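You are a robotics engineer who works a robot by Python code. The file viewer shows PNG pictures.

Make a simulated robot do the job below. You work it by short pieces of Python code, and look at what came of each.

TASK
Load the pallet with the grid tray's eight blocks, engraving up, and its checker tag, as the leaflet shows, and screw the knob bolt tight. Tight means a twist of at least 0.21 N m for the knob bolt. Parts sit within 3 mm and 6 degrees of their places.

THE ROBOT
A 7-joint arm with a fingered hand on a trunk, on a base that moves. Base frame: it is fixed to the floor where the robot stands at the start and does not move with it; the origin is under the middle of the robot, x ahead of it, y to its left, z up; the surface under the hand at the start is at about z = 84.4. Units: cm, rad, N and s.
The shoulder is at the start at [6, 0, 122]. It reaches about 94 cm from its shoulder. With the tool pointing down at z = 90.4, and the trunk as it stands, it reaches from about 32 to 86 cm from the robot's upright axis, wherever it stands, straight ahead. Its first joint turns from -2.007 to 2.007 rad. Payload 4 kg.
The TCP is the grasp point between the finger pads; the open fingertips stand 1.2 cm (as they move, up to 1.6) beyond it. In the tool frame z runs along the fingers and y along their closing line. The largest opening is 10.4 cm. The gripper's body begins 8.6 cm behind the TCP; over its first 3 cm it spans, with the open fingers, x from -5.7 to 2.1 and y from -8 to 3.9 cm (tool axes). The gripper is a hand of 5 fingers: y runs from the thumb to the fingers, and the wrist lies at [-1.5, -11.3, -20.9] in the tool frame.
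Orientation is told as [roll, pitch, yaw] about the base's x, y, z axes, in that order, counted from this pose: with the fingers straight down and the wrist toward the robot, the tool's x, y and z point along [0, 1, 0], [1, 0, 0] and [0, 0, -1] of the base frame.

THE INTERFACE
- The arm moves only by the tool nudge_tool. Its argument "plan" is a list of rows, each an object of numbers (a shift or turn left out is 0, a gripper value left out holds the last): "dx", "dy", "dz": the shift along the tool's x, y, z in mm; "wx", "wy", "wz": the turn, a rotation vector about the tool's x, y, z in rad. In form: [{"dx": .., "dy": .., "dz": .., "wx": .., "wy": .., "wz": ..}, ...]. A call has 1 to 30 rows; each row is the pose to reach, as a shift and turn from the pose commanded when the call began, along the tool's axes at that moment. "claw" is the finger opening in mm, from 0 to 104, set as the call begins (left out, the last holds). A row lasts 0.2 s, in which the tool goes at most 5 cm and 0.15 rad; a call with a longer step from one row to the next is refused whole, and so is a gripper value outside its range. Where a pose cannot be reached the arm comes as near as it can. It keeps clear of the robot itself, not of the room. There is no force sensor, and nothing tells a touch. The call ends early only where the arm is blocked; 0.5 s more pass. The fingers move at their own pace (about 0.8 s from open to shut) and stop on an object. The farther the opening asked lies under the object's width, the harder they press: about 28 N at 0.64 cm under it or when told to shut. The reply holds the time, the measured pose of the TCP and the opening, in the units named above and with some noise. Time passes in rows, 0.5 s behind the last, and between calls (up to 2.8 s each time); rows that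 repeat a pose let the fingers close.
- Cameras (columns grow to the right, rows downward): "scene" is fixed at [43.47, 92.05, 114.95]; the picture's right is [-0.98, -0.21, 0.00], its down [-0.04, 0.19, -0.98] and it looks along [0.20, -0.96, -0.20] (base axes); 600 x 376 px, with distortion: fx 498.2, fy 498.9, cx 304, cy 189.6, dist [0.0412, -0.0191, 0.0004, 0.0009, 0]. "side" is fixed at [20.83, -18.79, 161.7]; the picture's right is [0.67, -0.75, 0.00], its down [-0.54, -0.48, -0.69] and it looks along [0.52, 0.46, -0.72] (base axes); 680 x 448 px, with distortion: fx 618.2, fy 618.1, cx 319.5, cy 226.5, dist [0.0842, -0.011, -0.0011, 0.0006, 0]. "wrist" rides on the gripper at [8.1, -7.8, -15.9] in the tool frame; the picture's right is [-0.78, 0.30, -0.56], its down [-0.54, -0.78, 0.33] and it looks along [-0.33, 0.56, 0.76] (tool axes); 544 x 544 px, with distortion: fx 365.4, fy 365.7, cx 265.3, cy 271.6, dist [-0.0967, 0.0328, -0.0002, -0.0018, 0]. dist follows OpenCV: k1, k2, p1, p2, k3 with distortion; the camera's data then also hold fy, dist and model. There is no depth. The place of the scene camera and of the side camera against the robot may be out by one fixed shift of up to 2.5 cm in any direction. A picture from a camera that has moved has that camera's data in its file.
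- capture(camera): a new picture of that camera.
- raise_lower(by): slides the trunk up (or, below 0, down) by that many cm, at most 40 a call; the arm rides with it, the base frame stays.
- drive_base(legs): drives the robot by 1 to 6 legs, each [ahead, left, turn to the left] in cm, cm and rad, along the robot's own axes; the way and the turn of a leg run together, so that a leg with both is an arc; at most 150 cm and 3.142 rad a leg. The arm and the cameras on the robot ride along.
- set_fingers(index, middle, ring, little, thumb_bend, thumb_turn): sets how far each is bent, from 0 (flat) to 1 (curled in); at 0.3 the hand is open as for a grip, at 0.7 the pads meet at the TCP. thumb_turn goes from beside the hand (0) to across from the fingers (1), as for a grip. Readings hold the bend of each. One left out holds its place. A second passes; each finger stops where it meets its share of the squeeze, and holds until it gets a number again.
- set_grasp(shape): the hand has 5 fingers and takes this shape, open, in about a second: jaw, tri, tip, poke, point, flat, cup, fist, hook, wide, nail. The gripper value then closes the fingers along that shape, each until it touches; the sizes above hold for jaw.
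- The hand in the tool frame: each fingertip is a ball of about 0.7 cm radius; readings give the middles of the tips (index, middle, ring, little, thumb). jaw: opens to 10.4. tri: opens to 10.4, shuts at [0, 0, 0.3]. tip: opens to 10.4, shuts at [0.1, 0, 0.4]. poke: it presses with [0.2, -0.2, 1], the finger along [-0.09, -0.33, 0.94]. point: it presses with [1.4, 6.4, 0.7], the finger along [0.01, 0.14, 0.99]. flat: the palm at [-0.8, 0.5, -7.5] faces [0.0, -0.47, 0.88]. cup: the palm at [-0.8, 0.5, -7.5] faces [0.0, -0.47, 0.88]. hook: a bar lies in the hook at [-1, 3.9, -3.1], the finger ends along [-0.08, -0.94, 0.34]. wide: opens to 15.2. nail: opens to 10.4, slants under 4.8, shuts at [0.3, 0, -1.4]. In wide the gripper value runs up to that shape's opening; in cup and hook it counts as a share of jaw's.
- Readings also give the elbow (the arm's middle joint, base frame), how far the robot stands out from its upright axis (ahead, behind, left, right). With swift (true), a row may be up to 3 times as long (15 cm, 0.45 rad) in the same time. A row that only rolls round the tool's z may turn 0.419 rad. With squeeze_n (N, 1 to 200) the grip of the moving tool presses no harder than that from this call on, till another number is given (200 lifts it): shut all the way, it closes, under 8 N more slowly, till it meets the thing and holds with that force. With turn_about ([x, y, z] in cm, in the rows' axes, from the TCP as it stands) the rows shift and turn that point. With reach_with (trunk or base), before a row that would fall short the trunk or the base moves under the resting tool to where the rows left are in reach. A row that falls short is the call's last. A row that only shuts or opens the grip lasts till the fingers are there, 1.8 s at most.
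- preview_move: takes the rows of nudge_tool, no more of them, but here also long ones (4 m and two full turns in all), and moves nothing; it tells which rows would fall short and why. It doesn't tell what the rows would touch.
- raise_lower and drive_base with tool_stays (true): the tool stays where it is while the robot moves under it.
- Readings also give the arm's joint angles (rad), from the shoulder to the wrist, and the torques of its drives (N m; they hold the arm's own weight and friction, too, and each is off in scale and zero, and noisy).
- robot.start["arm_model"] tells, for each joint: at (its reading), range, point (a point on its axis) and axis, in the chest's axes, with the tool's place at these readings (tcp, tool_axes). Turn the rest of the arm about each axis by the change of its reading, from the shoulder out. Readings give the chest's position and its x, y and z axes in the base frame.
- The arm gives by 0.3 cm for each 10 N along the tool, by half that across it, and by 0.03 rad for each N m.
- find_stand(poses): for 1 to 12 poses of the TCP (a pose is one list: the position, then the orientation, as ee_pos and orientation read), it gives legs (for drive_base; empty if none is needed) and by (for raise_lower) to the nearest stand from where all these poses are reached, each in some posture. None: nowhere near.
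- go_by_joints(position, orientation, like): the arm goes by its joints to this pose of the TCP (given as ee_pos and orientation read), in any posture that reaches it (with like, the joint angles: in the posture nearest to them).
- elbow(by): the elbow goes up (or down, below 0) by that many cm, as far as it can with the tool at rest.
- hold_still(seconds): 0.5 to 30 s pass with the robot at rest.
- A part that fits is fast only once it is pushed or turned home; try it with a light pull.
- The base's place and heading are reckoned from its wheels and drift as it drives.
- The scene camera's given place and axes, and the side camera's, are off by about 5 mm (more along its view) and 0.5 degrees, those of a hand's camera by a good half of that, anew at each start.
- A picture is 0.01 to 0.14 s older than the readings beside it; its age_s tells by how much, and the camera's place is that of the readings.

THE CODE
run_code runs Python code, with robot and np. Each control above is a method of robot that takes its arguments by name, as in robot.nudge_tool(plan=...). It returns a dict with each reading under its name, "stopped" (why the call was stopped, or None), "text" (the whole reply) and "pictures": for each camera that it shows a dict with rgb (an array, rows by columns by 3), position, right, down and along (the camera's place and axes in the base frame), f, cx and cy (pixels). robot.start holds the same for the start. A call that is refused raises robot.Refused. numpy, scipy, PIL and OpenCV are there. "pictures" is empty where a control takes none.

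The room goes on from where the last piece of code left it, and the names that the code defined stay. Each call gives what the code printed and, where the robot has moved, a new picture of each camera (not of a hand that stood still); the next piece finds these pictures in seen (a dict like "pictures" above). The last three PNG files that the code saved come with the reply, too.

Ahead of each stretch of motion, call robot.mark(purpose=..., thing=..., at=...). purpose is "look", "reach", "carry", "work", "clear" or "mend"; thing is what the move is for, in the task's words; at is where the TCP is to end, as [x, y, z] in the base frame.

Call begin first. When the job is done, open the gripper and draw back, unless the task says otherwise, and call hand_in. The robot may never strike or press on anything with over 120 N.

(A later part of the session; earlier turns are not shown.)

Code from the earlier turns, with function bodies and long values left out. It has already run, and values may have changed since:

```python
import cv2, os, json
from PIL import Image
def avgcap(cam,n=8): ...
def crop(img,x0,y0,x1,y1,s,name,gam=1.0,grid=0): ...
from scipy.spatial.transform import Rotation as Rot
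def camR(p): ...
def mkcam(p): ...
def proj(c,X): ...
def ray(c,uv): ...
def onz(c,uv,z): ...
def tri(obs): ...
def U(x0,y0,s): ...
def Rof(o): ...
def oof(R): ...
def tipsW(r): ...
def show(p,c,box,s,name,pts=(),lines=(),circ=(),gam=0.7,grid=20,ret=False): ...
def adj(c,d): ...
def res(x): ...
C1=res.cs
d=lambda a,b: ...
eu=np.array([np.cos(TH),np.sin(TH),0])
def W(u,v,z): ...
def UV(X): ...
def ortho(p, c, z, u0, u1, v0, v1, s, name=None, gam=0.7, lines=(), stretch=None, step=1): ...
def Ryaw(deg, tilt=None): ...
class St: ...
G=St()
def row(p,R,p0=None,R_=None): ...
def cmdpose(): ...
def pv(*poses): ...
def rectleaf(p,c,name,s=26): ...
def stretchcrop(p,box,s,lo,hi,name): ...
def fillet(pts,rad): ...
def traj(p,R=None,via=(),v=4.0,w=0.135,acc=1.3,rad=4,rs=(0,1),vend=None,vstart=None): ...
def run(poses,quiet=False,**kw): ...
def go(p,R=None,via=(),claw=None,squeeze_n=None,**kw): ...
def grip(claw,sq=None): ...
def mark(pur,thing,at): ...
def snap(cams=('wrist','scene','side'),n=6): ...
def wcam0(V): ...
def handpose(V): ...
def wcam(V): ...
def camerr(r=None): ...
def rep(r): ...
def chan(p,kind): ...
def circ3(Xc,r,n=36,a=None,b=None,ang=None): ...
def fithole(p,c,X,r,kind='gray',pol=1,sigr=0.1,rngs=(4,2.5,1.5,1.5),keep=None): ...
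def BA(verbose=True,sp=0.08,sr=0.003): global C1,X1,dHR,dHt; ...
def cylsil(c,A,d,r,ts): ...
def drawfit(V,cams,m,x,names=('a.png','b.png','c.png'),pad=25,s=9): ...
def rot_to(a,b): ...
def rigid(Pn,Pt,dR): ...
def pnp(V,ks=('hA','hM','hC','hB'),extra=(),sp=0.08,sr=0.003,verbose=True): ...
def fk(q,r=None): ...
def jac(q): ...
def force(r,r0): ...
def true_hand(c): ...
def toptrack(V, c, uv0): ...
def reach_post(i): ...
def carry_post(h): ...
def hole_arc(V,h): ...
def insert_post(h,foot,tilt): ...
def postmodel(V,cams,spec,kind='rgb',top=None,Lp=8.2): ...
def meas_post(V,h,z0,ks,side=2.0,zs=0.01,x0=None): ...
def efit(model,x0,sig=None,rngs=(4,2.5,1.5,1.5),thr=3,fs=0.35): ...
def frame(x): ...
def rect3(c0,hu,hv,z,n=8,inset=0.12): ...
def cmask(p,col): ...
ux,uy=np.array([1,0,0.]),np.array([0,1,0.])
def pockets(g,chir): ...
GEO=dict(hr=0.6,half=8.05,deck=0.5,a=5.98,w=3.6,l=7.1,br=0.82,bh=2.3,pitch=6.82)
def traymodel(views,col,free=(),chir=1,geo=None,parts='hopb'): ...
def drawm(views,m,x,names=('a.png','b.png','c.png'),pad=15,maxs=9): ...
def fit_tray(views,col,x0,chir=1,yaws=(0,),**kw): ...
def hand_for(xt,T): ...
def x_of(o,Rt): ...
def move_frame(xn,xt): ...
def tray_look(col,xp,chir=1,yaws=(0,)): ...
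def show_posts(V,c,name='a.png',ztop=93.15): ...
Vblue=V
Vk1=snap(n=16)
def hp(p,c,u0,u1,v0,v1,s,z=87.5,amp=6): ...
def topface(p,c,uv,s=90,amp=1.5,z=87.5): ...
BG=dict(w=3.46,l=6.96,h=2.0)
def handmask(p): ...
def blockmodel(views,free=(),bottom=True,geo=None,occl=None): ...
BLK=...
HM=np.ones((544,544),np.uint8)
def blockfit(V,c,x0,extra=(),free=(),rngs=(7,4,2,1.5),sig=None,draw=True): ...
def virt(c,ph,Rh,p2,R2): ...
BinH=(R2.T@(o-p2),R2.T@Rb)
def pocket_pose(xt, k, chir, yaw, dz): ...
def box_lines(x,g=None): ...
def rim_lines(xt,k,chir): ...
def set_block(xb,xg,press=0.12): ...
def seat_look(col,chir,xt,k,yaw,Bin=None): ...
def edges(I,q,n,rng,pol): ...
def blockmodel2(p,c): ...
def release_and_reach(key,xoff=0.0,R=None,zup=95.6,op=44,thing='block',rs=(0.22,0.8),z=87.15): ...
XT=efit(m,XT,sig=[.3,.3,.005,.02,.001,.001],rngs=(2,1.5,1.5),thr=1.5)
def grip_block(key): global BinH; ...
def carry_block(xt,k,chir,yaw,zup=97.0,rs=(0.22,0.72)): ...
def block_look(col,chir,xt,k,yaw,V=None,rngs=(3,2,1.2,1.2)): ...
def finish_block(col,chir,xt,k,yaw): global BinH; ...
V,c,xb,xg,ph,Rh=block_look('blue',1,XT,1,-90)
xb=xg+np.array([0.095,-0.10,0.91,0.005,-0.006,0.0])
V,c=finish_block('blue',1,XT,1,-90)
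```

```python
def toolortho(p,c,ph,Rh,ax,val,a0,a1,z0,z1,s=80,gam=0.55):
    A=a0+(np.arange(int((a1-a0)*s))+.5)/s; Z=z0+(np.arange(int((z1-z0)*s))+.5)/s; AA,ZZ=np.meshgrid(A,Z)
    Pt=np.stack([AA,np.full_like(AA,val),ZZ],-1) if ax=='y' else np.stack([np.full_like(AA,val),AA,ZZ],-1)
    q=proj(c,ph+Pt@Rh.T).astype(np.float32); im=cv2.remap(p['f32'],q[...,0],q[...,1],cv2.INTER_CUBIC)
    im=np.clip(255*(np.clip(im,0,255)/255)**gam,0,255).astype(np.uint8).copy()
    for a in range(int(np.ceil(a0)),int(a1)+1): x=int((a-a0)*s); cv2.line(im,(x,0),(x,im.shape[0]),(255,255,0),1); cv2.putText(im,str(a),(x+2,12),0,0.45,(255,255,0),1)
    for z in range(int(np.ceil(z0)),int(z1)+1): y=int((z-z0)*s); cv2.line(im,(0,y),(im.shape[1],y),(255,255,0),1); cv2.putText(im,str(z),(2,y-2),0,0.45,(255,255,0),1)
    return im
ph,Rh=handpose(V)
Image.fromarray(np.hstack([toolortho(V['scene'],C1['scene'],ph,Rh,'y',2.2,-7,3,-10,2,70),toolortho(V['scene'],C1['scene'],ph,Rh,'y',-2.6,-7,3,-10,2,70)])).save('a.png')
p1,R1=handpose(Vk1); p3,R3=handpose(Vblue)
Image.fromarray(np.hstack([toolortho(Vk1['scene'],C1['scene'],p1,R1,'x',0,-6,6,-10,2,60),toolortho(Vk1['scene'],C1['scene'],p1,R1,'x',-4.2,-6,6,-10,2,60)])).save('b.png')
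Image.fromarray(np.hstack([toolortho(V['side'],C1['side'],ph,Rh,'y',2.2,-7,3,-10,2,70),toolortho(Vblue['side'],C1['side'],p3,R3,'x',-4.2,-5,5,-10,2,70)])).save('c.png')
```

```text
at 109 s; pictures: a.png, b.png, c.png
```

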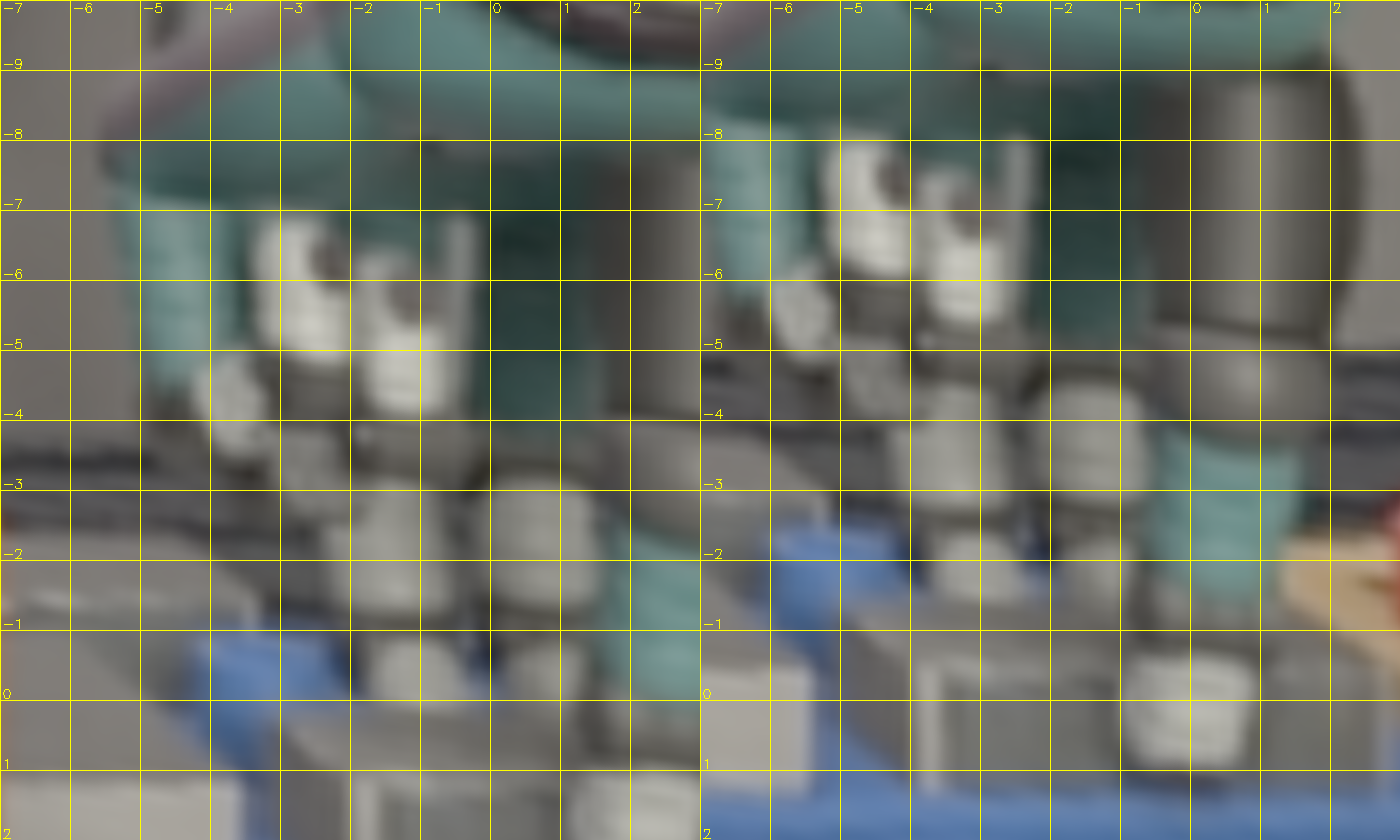

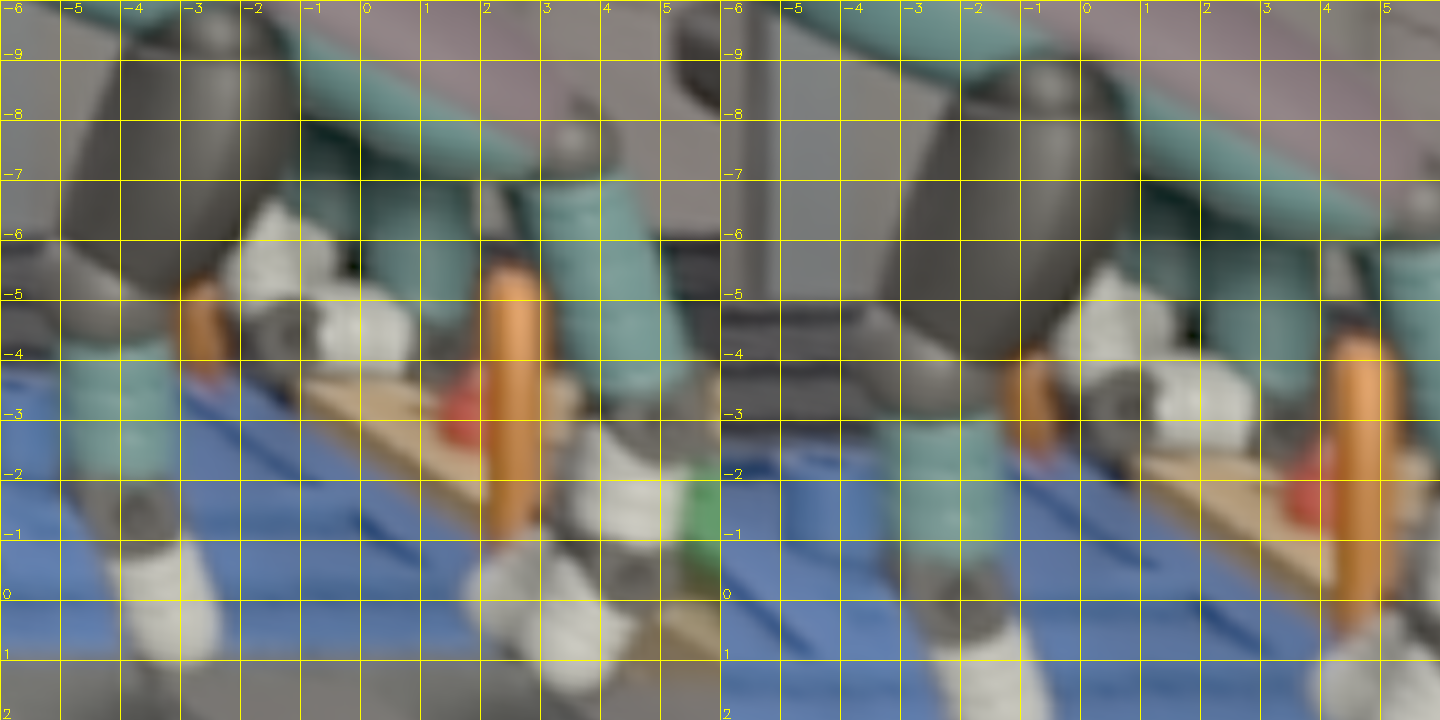

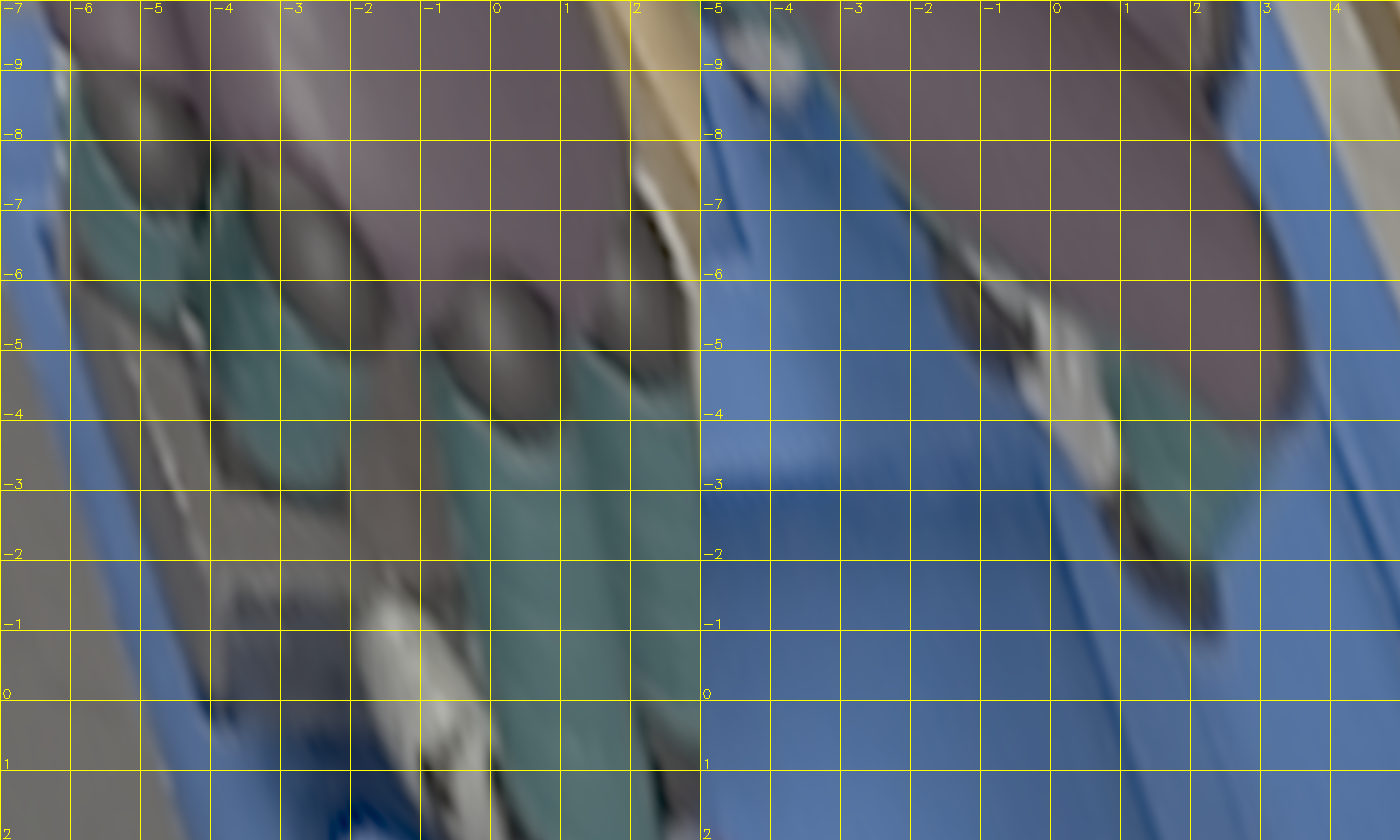

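```python
PK=[0,1,2,3]
def traymodel(views,col,free=(),chir=1,geo=None,parts='hopb'):
    geo=GEO if geo is None else geo
    pre=[(p['f32'],chan(p,'gray'),c,cmask(p,col),far) for p,c,far in views]
    def m(x):
        g=dict(geo); g.update(zip(free,x[6:6+len(free)])); o,R=frame(x); out=[]
        for I,Ig,c,M,far in pre:
            def add(P,T,N,J,off): out.append((J,c,o+P@R.T,T@R.T,N@R.T,0,M,off))
            if 'h' in parts and far<2:
                hs=[circ3(np.array([su*g['pitch'],sv*g['pitch'],0]),g['hr'],n=20 if not far else 12,a=ux,b=uy) for su in(1,-1) for sv in (1,-1)]
                add(*[np.concatenate(z) for z in zip(*hs)],I,2.5 if not far else 1.5)
            if 'o' in parts:
                P,T,N=rect3([0,0],g['half'],g['half'],0,n=18)
                cl=R.T@(c['C']-o); facing=np.sum((cl-P)*N,1)>0; P=P-facing[:,None]*[0,0,g.get('th',0.3)]
                add(P,T,N,I,-2.5 if not far else -1.5)
            if 'p' in parts and far<2 and col!='green' and PK:
                ps=[rect3(cc,h[0],h[1],g['deck'],n=6,inset=0.25) for i,(cc,h) in enumerate(pockets(g,chir)) if i in PK]
                P,T,N=[np.concatenate(z) for z in zip(*ps)]; add(P,T,N,Ig,1.5)
            if 'f' in parts and far<2:
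                add(*rect3([g['fu'],g['fv']],g['fh'],g['fh'],g['fz'],n=8,inset=0.2),Ig,1.0)
            if 'b' in parts and far<2:
                add(*circ3(np.array([0,0,g['bh']]),0.45,n=16,a=ux,b=uy),Ig,2.0 if not far else 1.2)
        return out
    return m
Rlean=Rot.from_rotvec(-np.radians(8)*eu).as_matrix()@Ryaw(0)
V=release_and_reach((2,1),xoff=1.2,R=Rlean,z=87.1)
show(V['side'],C1['side'],(270,330,450,448),7,'b.png',lines=[box_lines(pocket_pose(XT,k,1,y,0))[0] for k,y in ((3,90),(0,0),(1,90))])
show(V['scene'],C1['scene'],(225,220,315,310),10,'c.png'); print(G.r['fingertips'])
```

```text
t 110.2 cmd [ 2.406  4.019 88.707] err(uvz) [ 0.105 -0.111  0.185] rot [ 0.001 -0.008  0.003] w 4.35 
t 114.6 cmd [ 6.39 24.31 87.1 ] err(uvz) [ 0.058 -0.054  0.284] rot [ 0.002 -0.005 -0.003] w 4.34 
block in tool [-1.201 -0.114  0.047]
[[0.84, 2.82, 0.45], [-0.91, 2.87, 0.52], [-2.53, -0.72, -5.54], [-3.63, -0.78, -6.28], [0.0, -2.97, 0.26]]
at 115 s; pictures: scene, wrist, side, a.png, b.png, c.png
```

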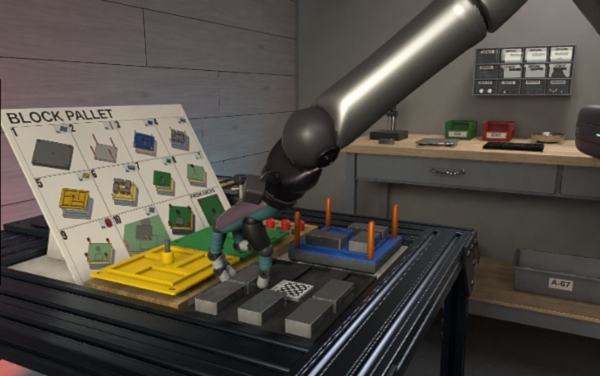

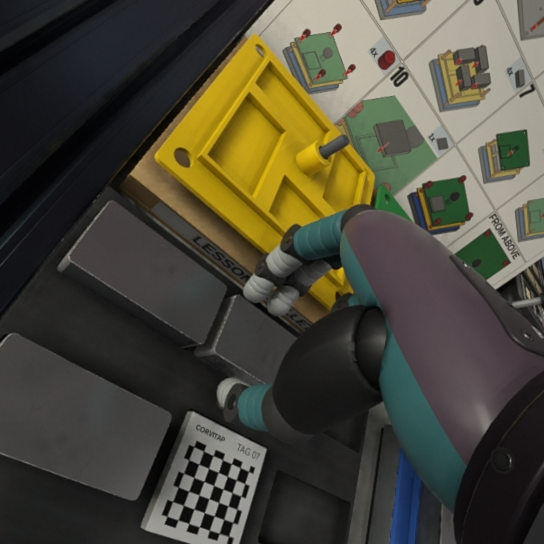

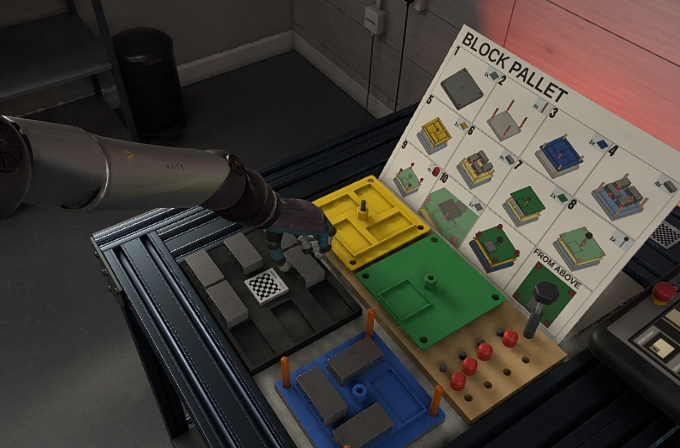

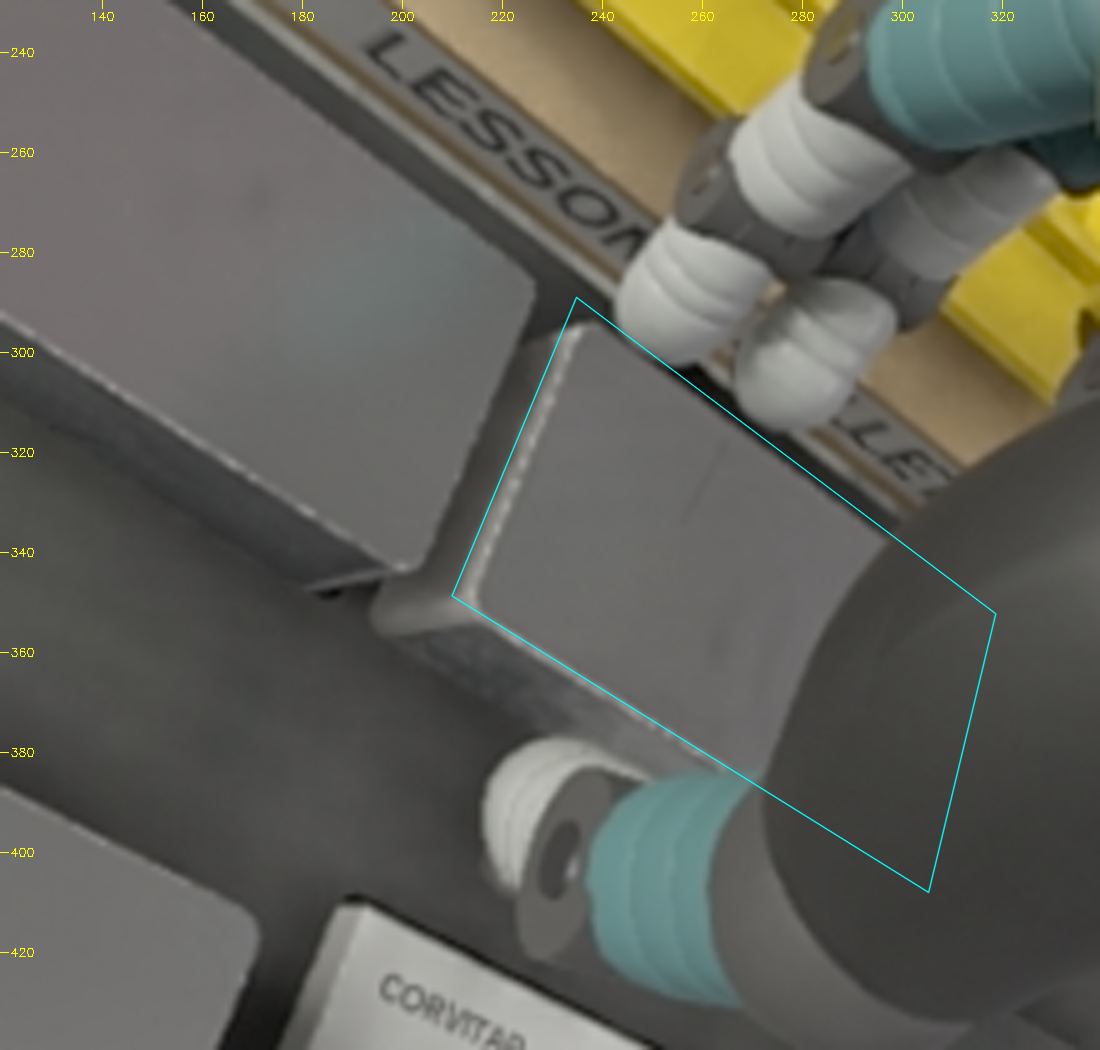

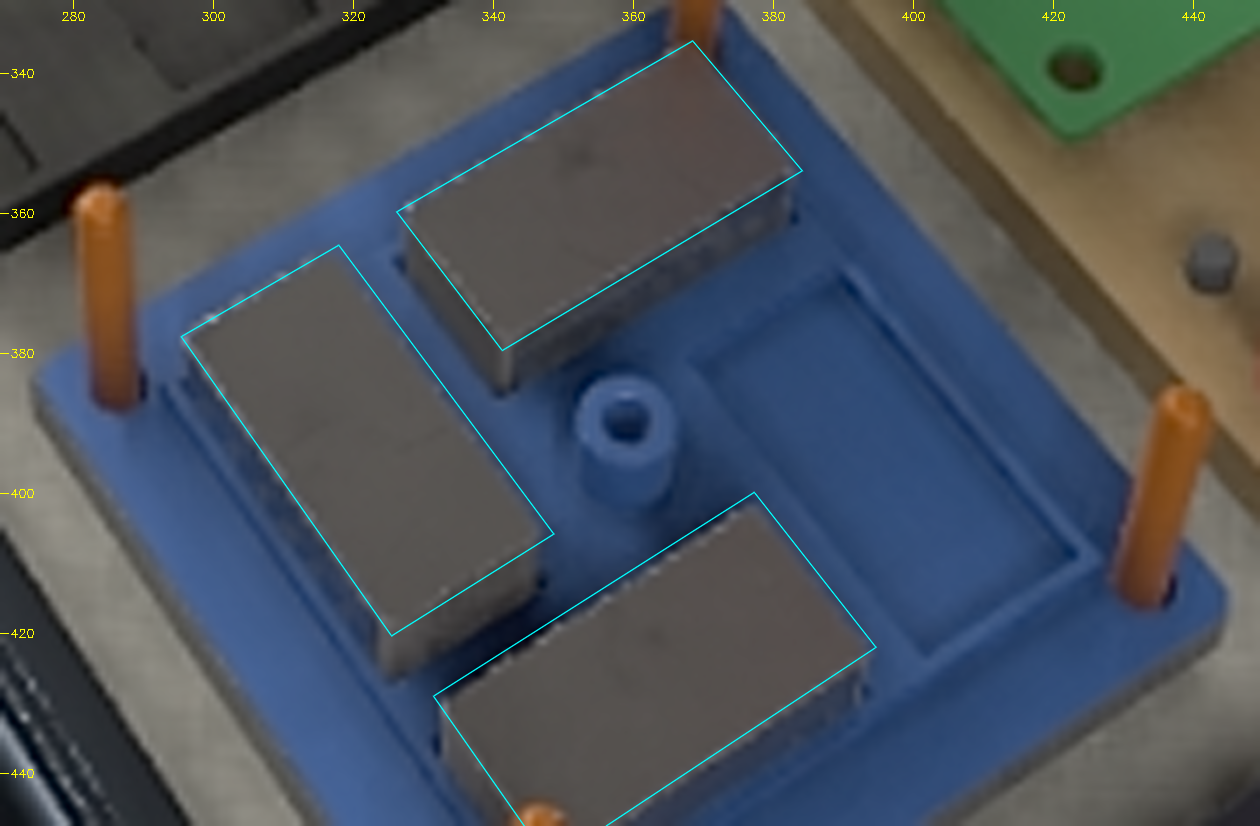

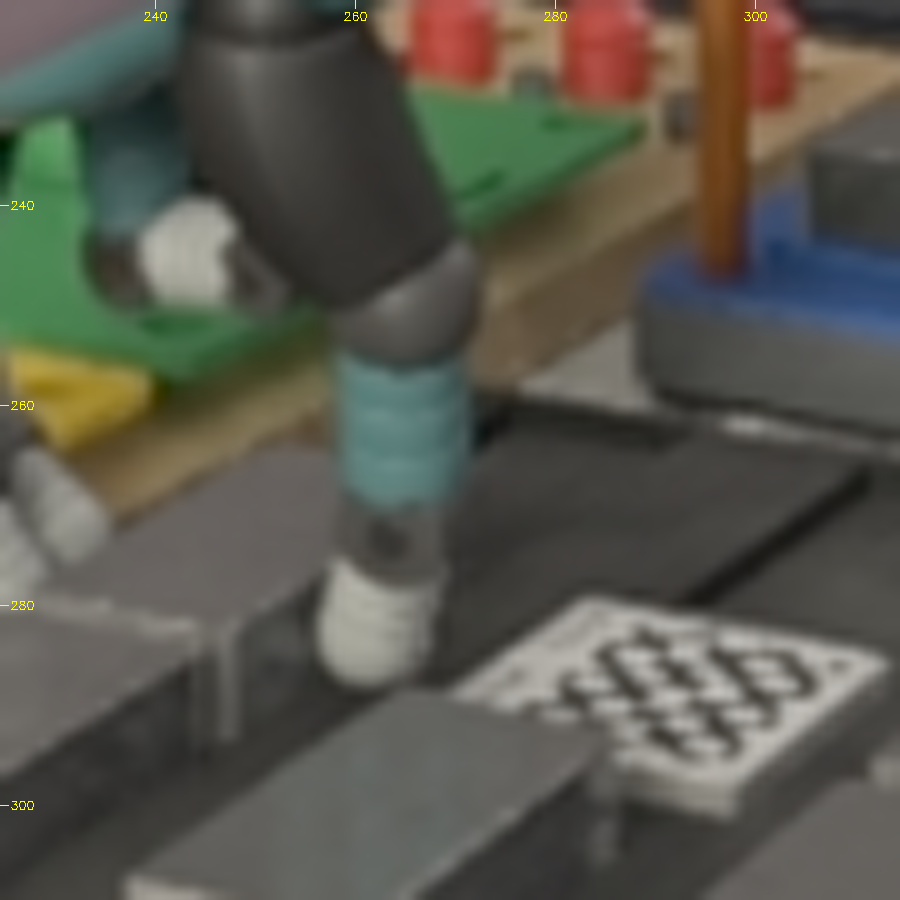

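```python
grip_block((2,1))
carry_block(XT,2,1,0)
PK=[]
V,c,xb,xg,ph,Rh=block_look('blue',1,XT,2,0)
show(V['wrist'],c,(170,270,290,420),8,'b.png',lines=rim_lines(XT,2,1),gam=0.55)
```

```text
t 116.1 cmd [ 6.39 24.31 87.1 ] err(uvz) [ 0.335 -0.04   0.291] rot [ 0.001 -0.007 -0.003] w 2.9 
[[0.91, 1.86, 0.5], [-0.86, 2.12, 0.3], [-2.52, -0.67, -5.63], [-3.63, -0.78, -6.28], [0.03, -2.72, 0.36]]
in grid [ 6.324 22.976 87.5   -0.003  0.     0.001] (0.1, 27, 64)
BinH [-1.298 -0.396  0.066]
t 119.6 cmd [ 4.539 -1.196 89.882] err(uvz) [-0.071 -0.09  -0.078] rot [ 0.003 -0.003  0.002] w 2.63 
[[0.76, 1.92, 0.44], [-0.89, 1.91, 0.24], [-2.49, -0.39, -6.59], [-3.68, -0.62, -7.07], [-0.07, -2.45, 0.35]]
tray seen [-0.201  0.021 86.892 -0.001  0.002  0.   ] (0.07, 34, 88)
pred-goal [ 0.111 -0.188  0.851 -0.001 -0.004 -0.004]
fit-goal  [ 0.296 -0.23   0.841 -0.019  0.02  -0.031] (0.1, 48, 96)
bottom off [ 0.252 -0.164]
at 120 s; pictures: scene, wrist, side, c.png, a.png, b.png
```

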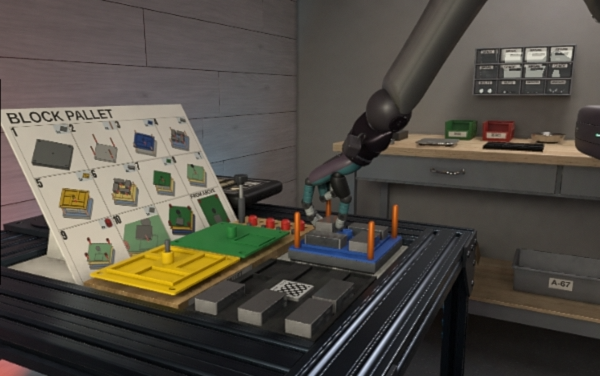

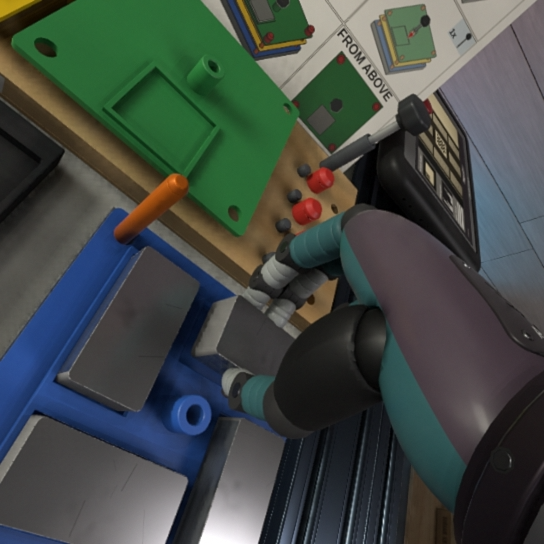

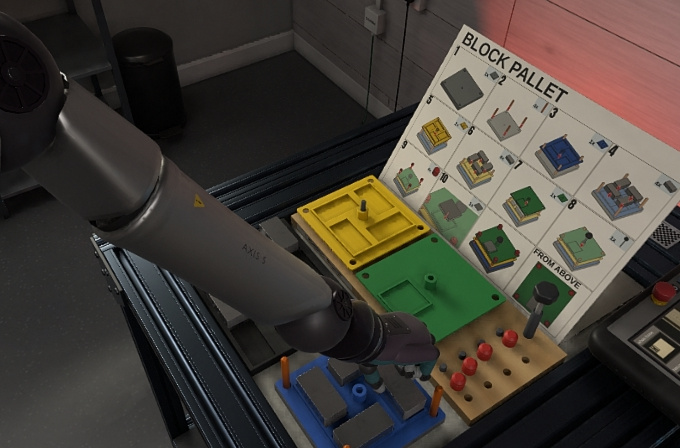

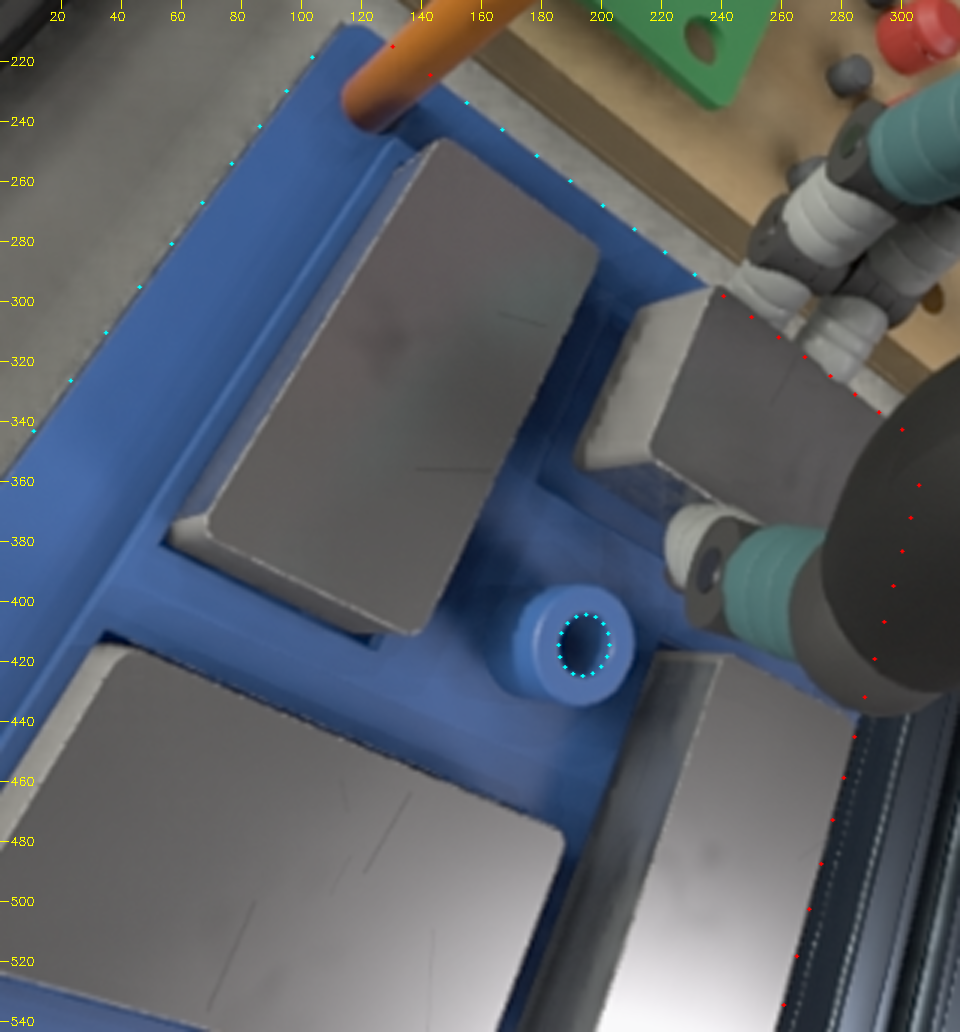

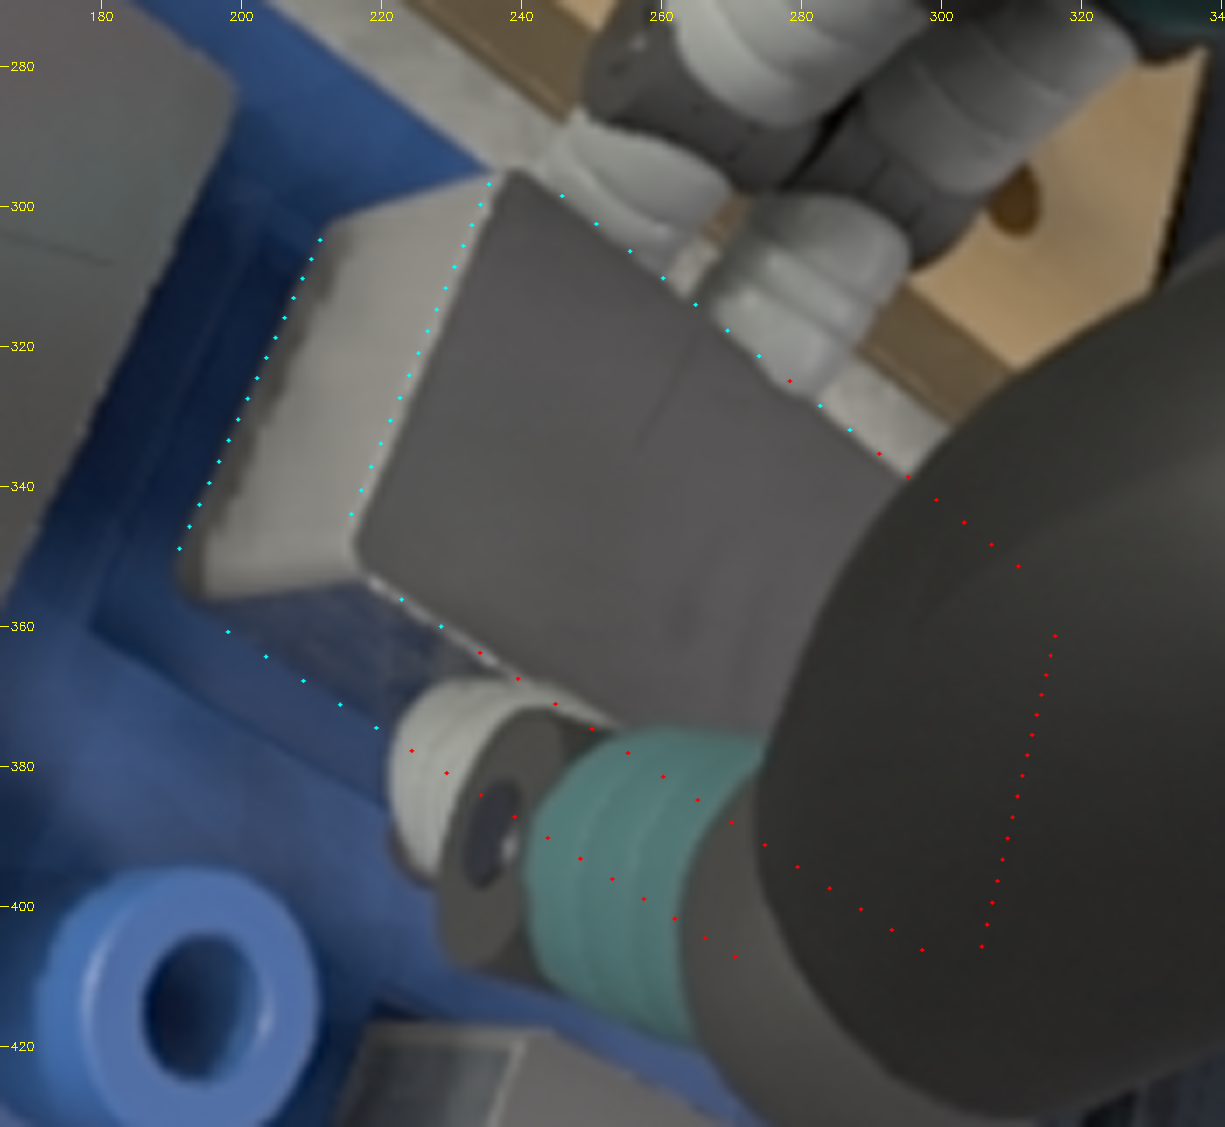

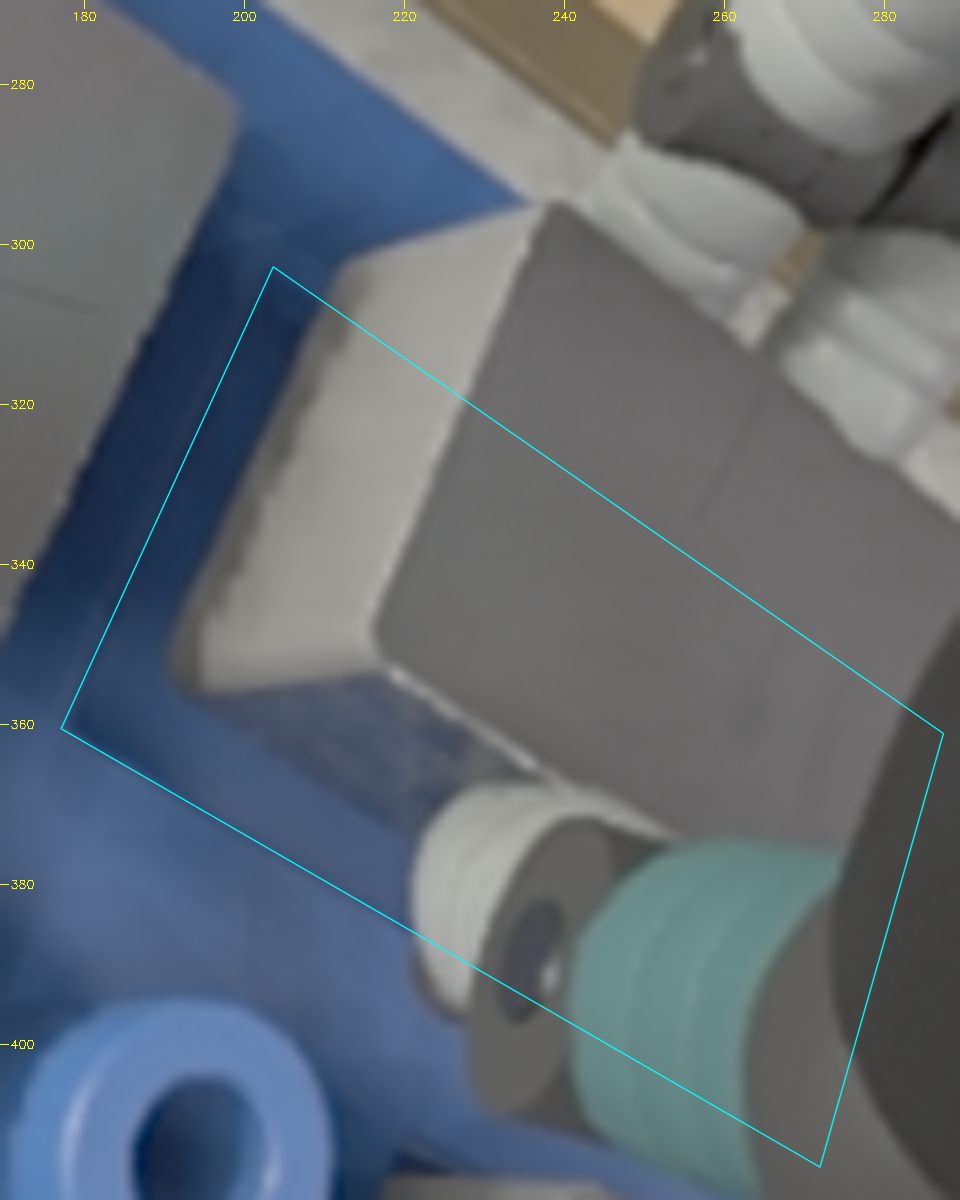

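```python
def blockmodel3(V,c,side=False):
    p=V['wrist']; im=p['f32']; org=cv2.dilate(((im[...,0]>1.35*im[...,1])&(im[...,0]>1.9*im[...,2])&(im[...,0]>40)).astype(np.uint8),np.ones((7,7),np.uint8))
    M=HM*(1-org); gr=im.mean(2); n=16
    def m(x):
        o,R=frame(x); out=[]
        P,T,N=rect3([0,0],BG['w']/2-0.035,BG['l']/2-0.035,-0.03,n=n,inset=0.16); cl=R.T@(c['C']-o)
        ff=m.st.setdefault('f',[np.mean(np.sum((cl-P)*N,1)[i*n:(i+1)*n])>0 for i in range(4)])
        for i in range(4):
            s=slice(i*n,(i+1)*n); Pi,Ti,Ni=P[s],T[s],N[s]
            if ff[i]:
                if i not in m.st:
                    Pw=o+Pi@R.T; q=proj(c,Pw); t=proj(c,Pw+0.01*Ti@R.T)-q; nn=np.c_[-t[:,1],t[:,0]]; nn/=np.linalg.norm(nn,axis=1)[:,None]
                    ok=M[np.clip(q[:,1].astype(int),0,543),np.clip(q[:,0].astype(int),0,543)]>0
                    _,sr=edges(gr,q,nn,4,2); _,se=edges(gr,q,nn,4,0); m.st[i]=2 if (ok.any() and np.median(sr[ok])>0.7*np.median(se[ok])) else 0
                out.append((gr,c,o+Pi@R.T,Ti@R.T,Ni@R.T,m.st[i],M,0))
                Pb=Pi+0.025*Ni; Pb[:,2]=-BG['h']+0.03; out.append((im,c,o+Pb@R.T,Ti@R.T,Ni@R.T,0,M,0))
            else: out.append((im,c,o+(Pi+0.02*Ni+[0,0,0.01])@R.T,Ti@R.T,Ni@R.T,0,M,0))
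        if side:
            cs=C1['side']; cl=R.T@(cs['C']-o); ps=V['side']
            Ms=m.st.setdefault('Ms',cmask(ps,side))
            for i in range(4):
                s=slice(i*n,(i+1)*n); Pi=(P[s]+0.03*N[s]).copy(); f_=m.st.setdefault(('s',i),np.mean(np.sum((cl-P[s])*N[s],1))>0)
                if f_: Pi[:,2]=-BG['h']+0.03
                out.append((ps['f32'],cs,o+Pi@R.T,T[s]@R.T,N[s]@R.T,0,Ms,2.0))
        return out
    m.st={}; return m
m=blockmodel3(V,c)
x1=efit(m,xb,sig=[.2,.2,.02,.03,.03,.03],rngs=(2.5,1.5,1.2),thr=0.7); print(x1-xg,efit.info,{k:v for k,v in m.st.items() if isinstance(k,int)})
o,Rb=frame(x1); print('bottom off',UV(o-Rb[:,2]*BG['h'])[:2]-xg[:2])
drawm([(V['wrist'],c,0)],m,x1,pad=20)
show(V['side'],C1['side'],(365,350,450,435),13,'b.png',lines=box_lines(x1),gam=0.6)
show(V['side'],C1['side'],(365,350,450,435),13,'c.png',lines=rim_lines(XT,2,1),gam=0.6)
```

```text
[ 0.277 -0.247  0.832 -0.014  0.01  -0.066] (0.09, 48, 96) {1: 0, 2: 2}
bottom off [ 0.255 -0.104]
at 120 s; pictures: a.png, b.png, c.png
```

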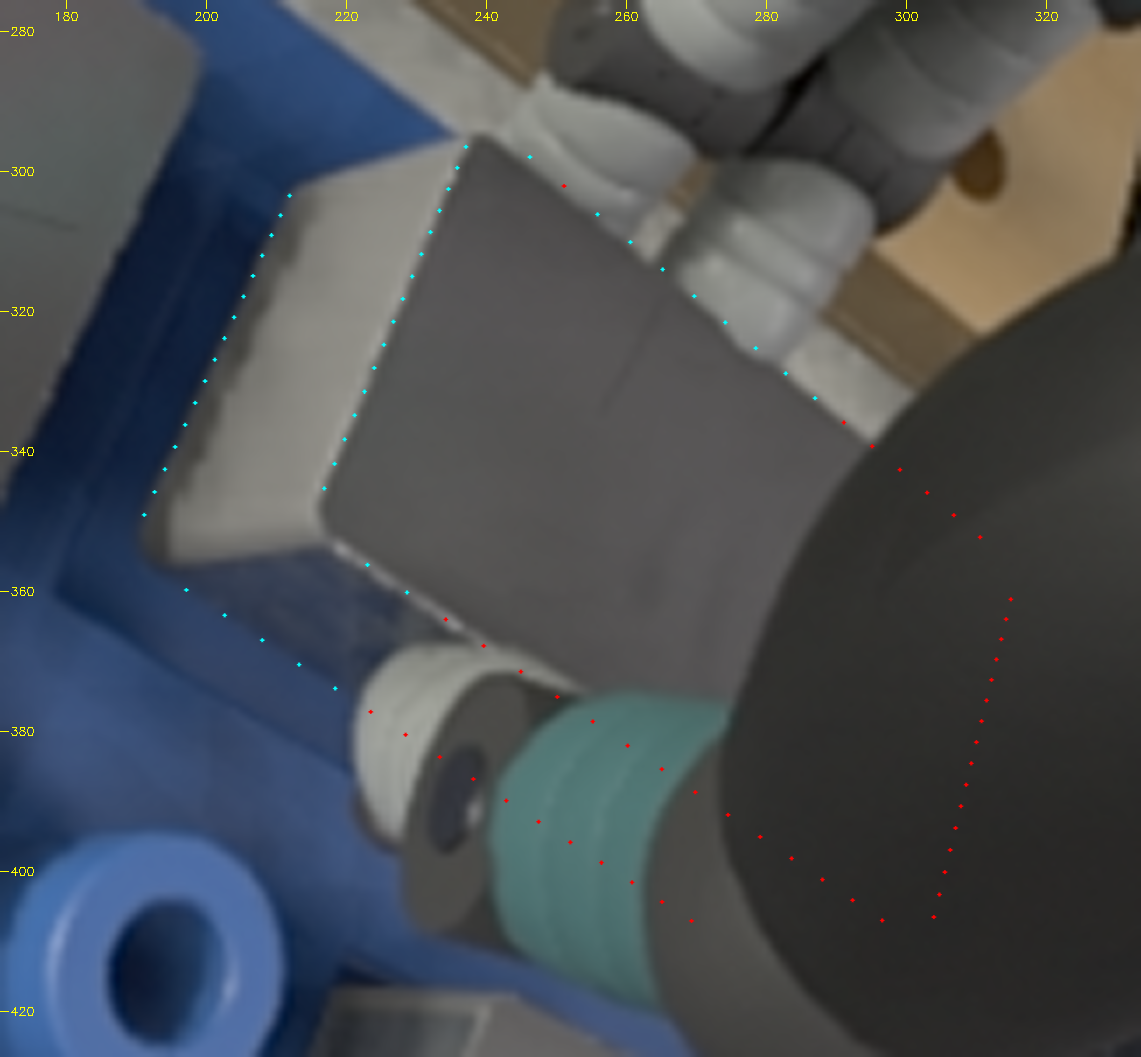

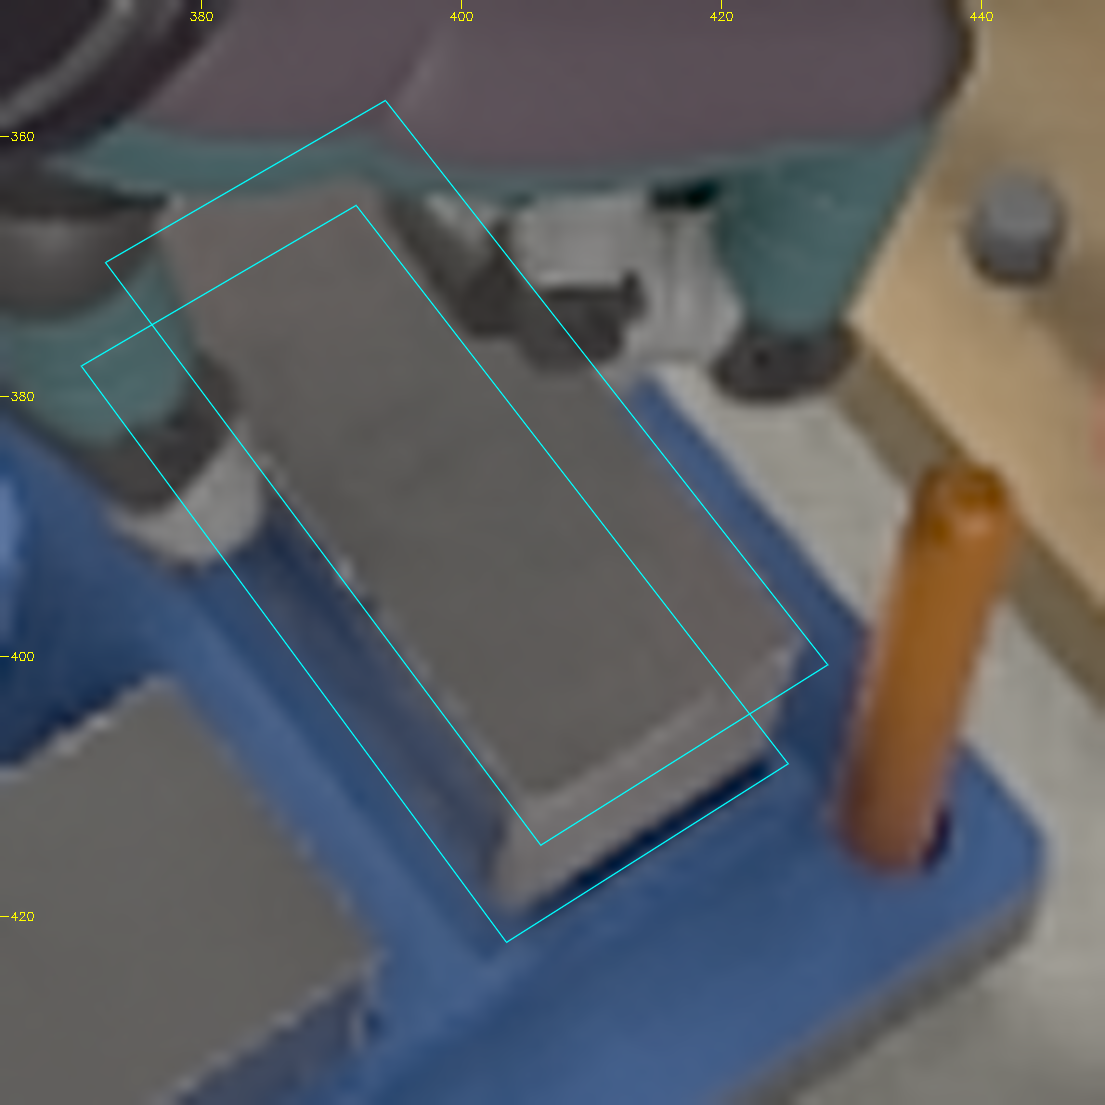

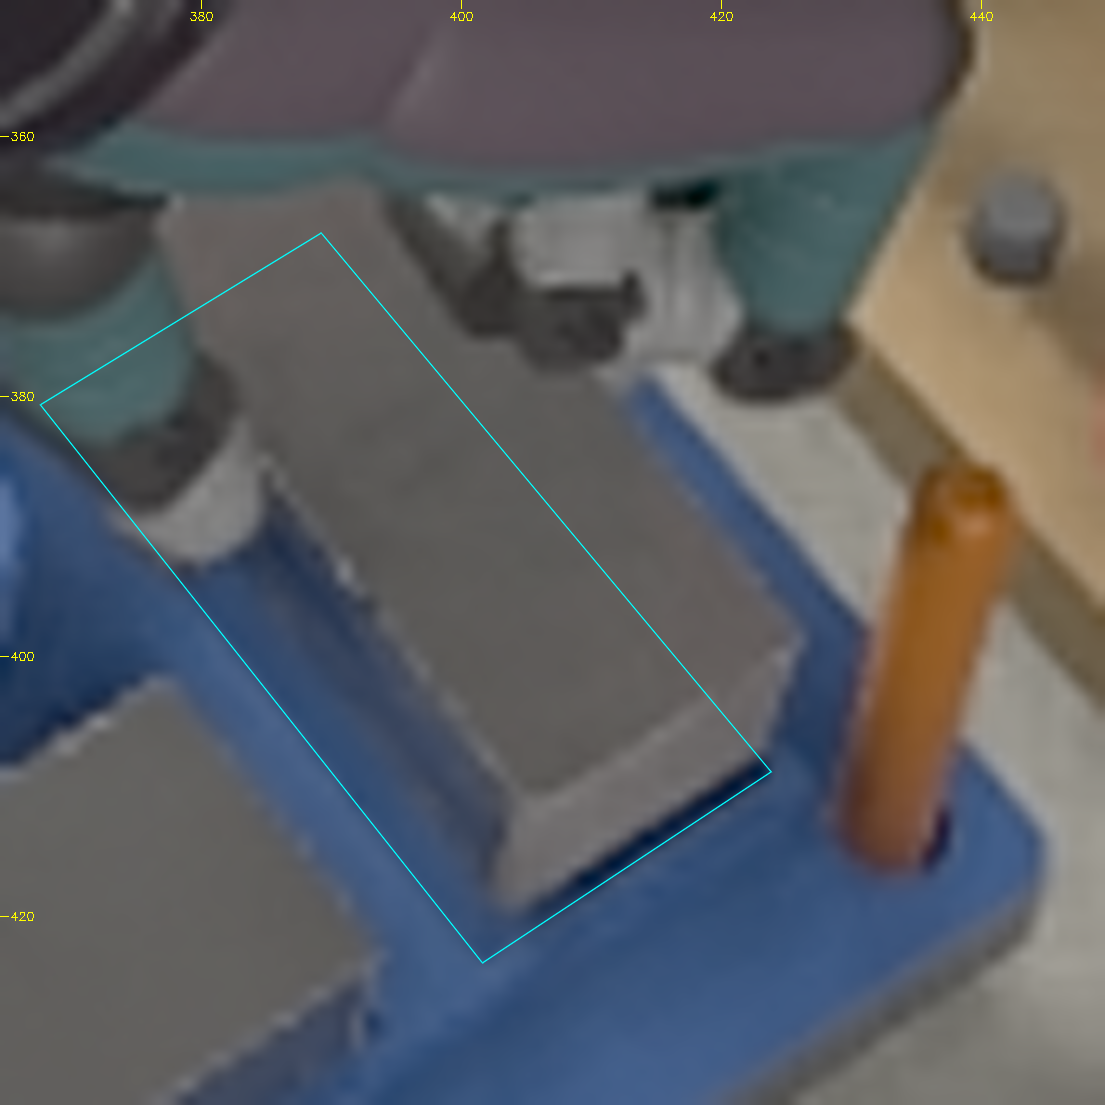

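```python
def with_side(m0,V,ends=True,frac=(0.0,0.45)):
    cs=C1['side']; ps=V['side']; gr=ps['f32'].mean(2)
    def m(x):
        if len(x)>6: BG.update(w=x[6],l=x[7],h=x[8])
        out=m0(x[:6]); o,R=frame(x); w,l,h=BG['w']/2-0.02,BG['l']/2-0.02,BG['h']; s=np.linspace(-0.8,0.8,10)*w; one=np.ones(10)
        T=np.tile(ux,(10,1)); N=np.tile(-uy,(10,1))
        out.append((gr,cs,o+np.c_[s,-l*one,-0.03*one]@R.T,T@R.T,N@R.T,0))
        out.append((ps['f32'],cs,o+np.c_[s,-l*one,(-h+0.03)*one]@R.T,T@R.T,N@R.T,0))
        t=np.linspace(-l+0.4,-l+2*l*frac[1],10)
        out.append((ps['f32'],cs,o+np.c_[w*one,t,-0.02*one]@R.T,np.tile(uy,(10,1))@R.T,T@R.T,0))
        out.append((ps['f32'],cs,o+np.c_[-w*one,t,-0.03*one]@R.T,np.tile(uy,(10,1))@R.T,-T@R.T,0))
        return out
    return m
mm=with_side(m,V)
x2=efit(mm,np.r_[xg+[0.27,-0.18,0.87,-0.01,0.01,-0.01],3.5,7.0,2.17],sig=[.2,.2,.05,.03,.03,.03,.03,.03,.06],rngs=(2.5,1.5,1.2),thr=0.7); print(x2[:6]-xg,x2[6:],efit.info)
o,Rb=frame(x2); print('bottom off',UV(o-Rb[:,2]*BG['h'])-xg[:3]+[0,0,2.17])
drawm([(V['wrist'],c,0),(V['side'],C1['side'],1)],mm,x2,pad=20,maxs=13)
```

```text
[ 0.22  -0.145  0.959 -0.009  0.006 -0.066] [3.469 6.932 2.153] (0.08, 86, 136)
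bottom off [ 0.207 -0.003  0.981]
at 120 s; pictures: a.png, b.png
```

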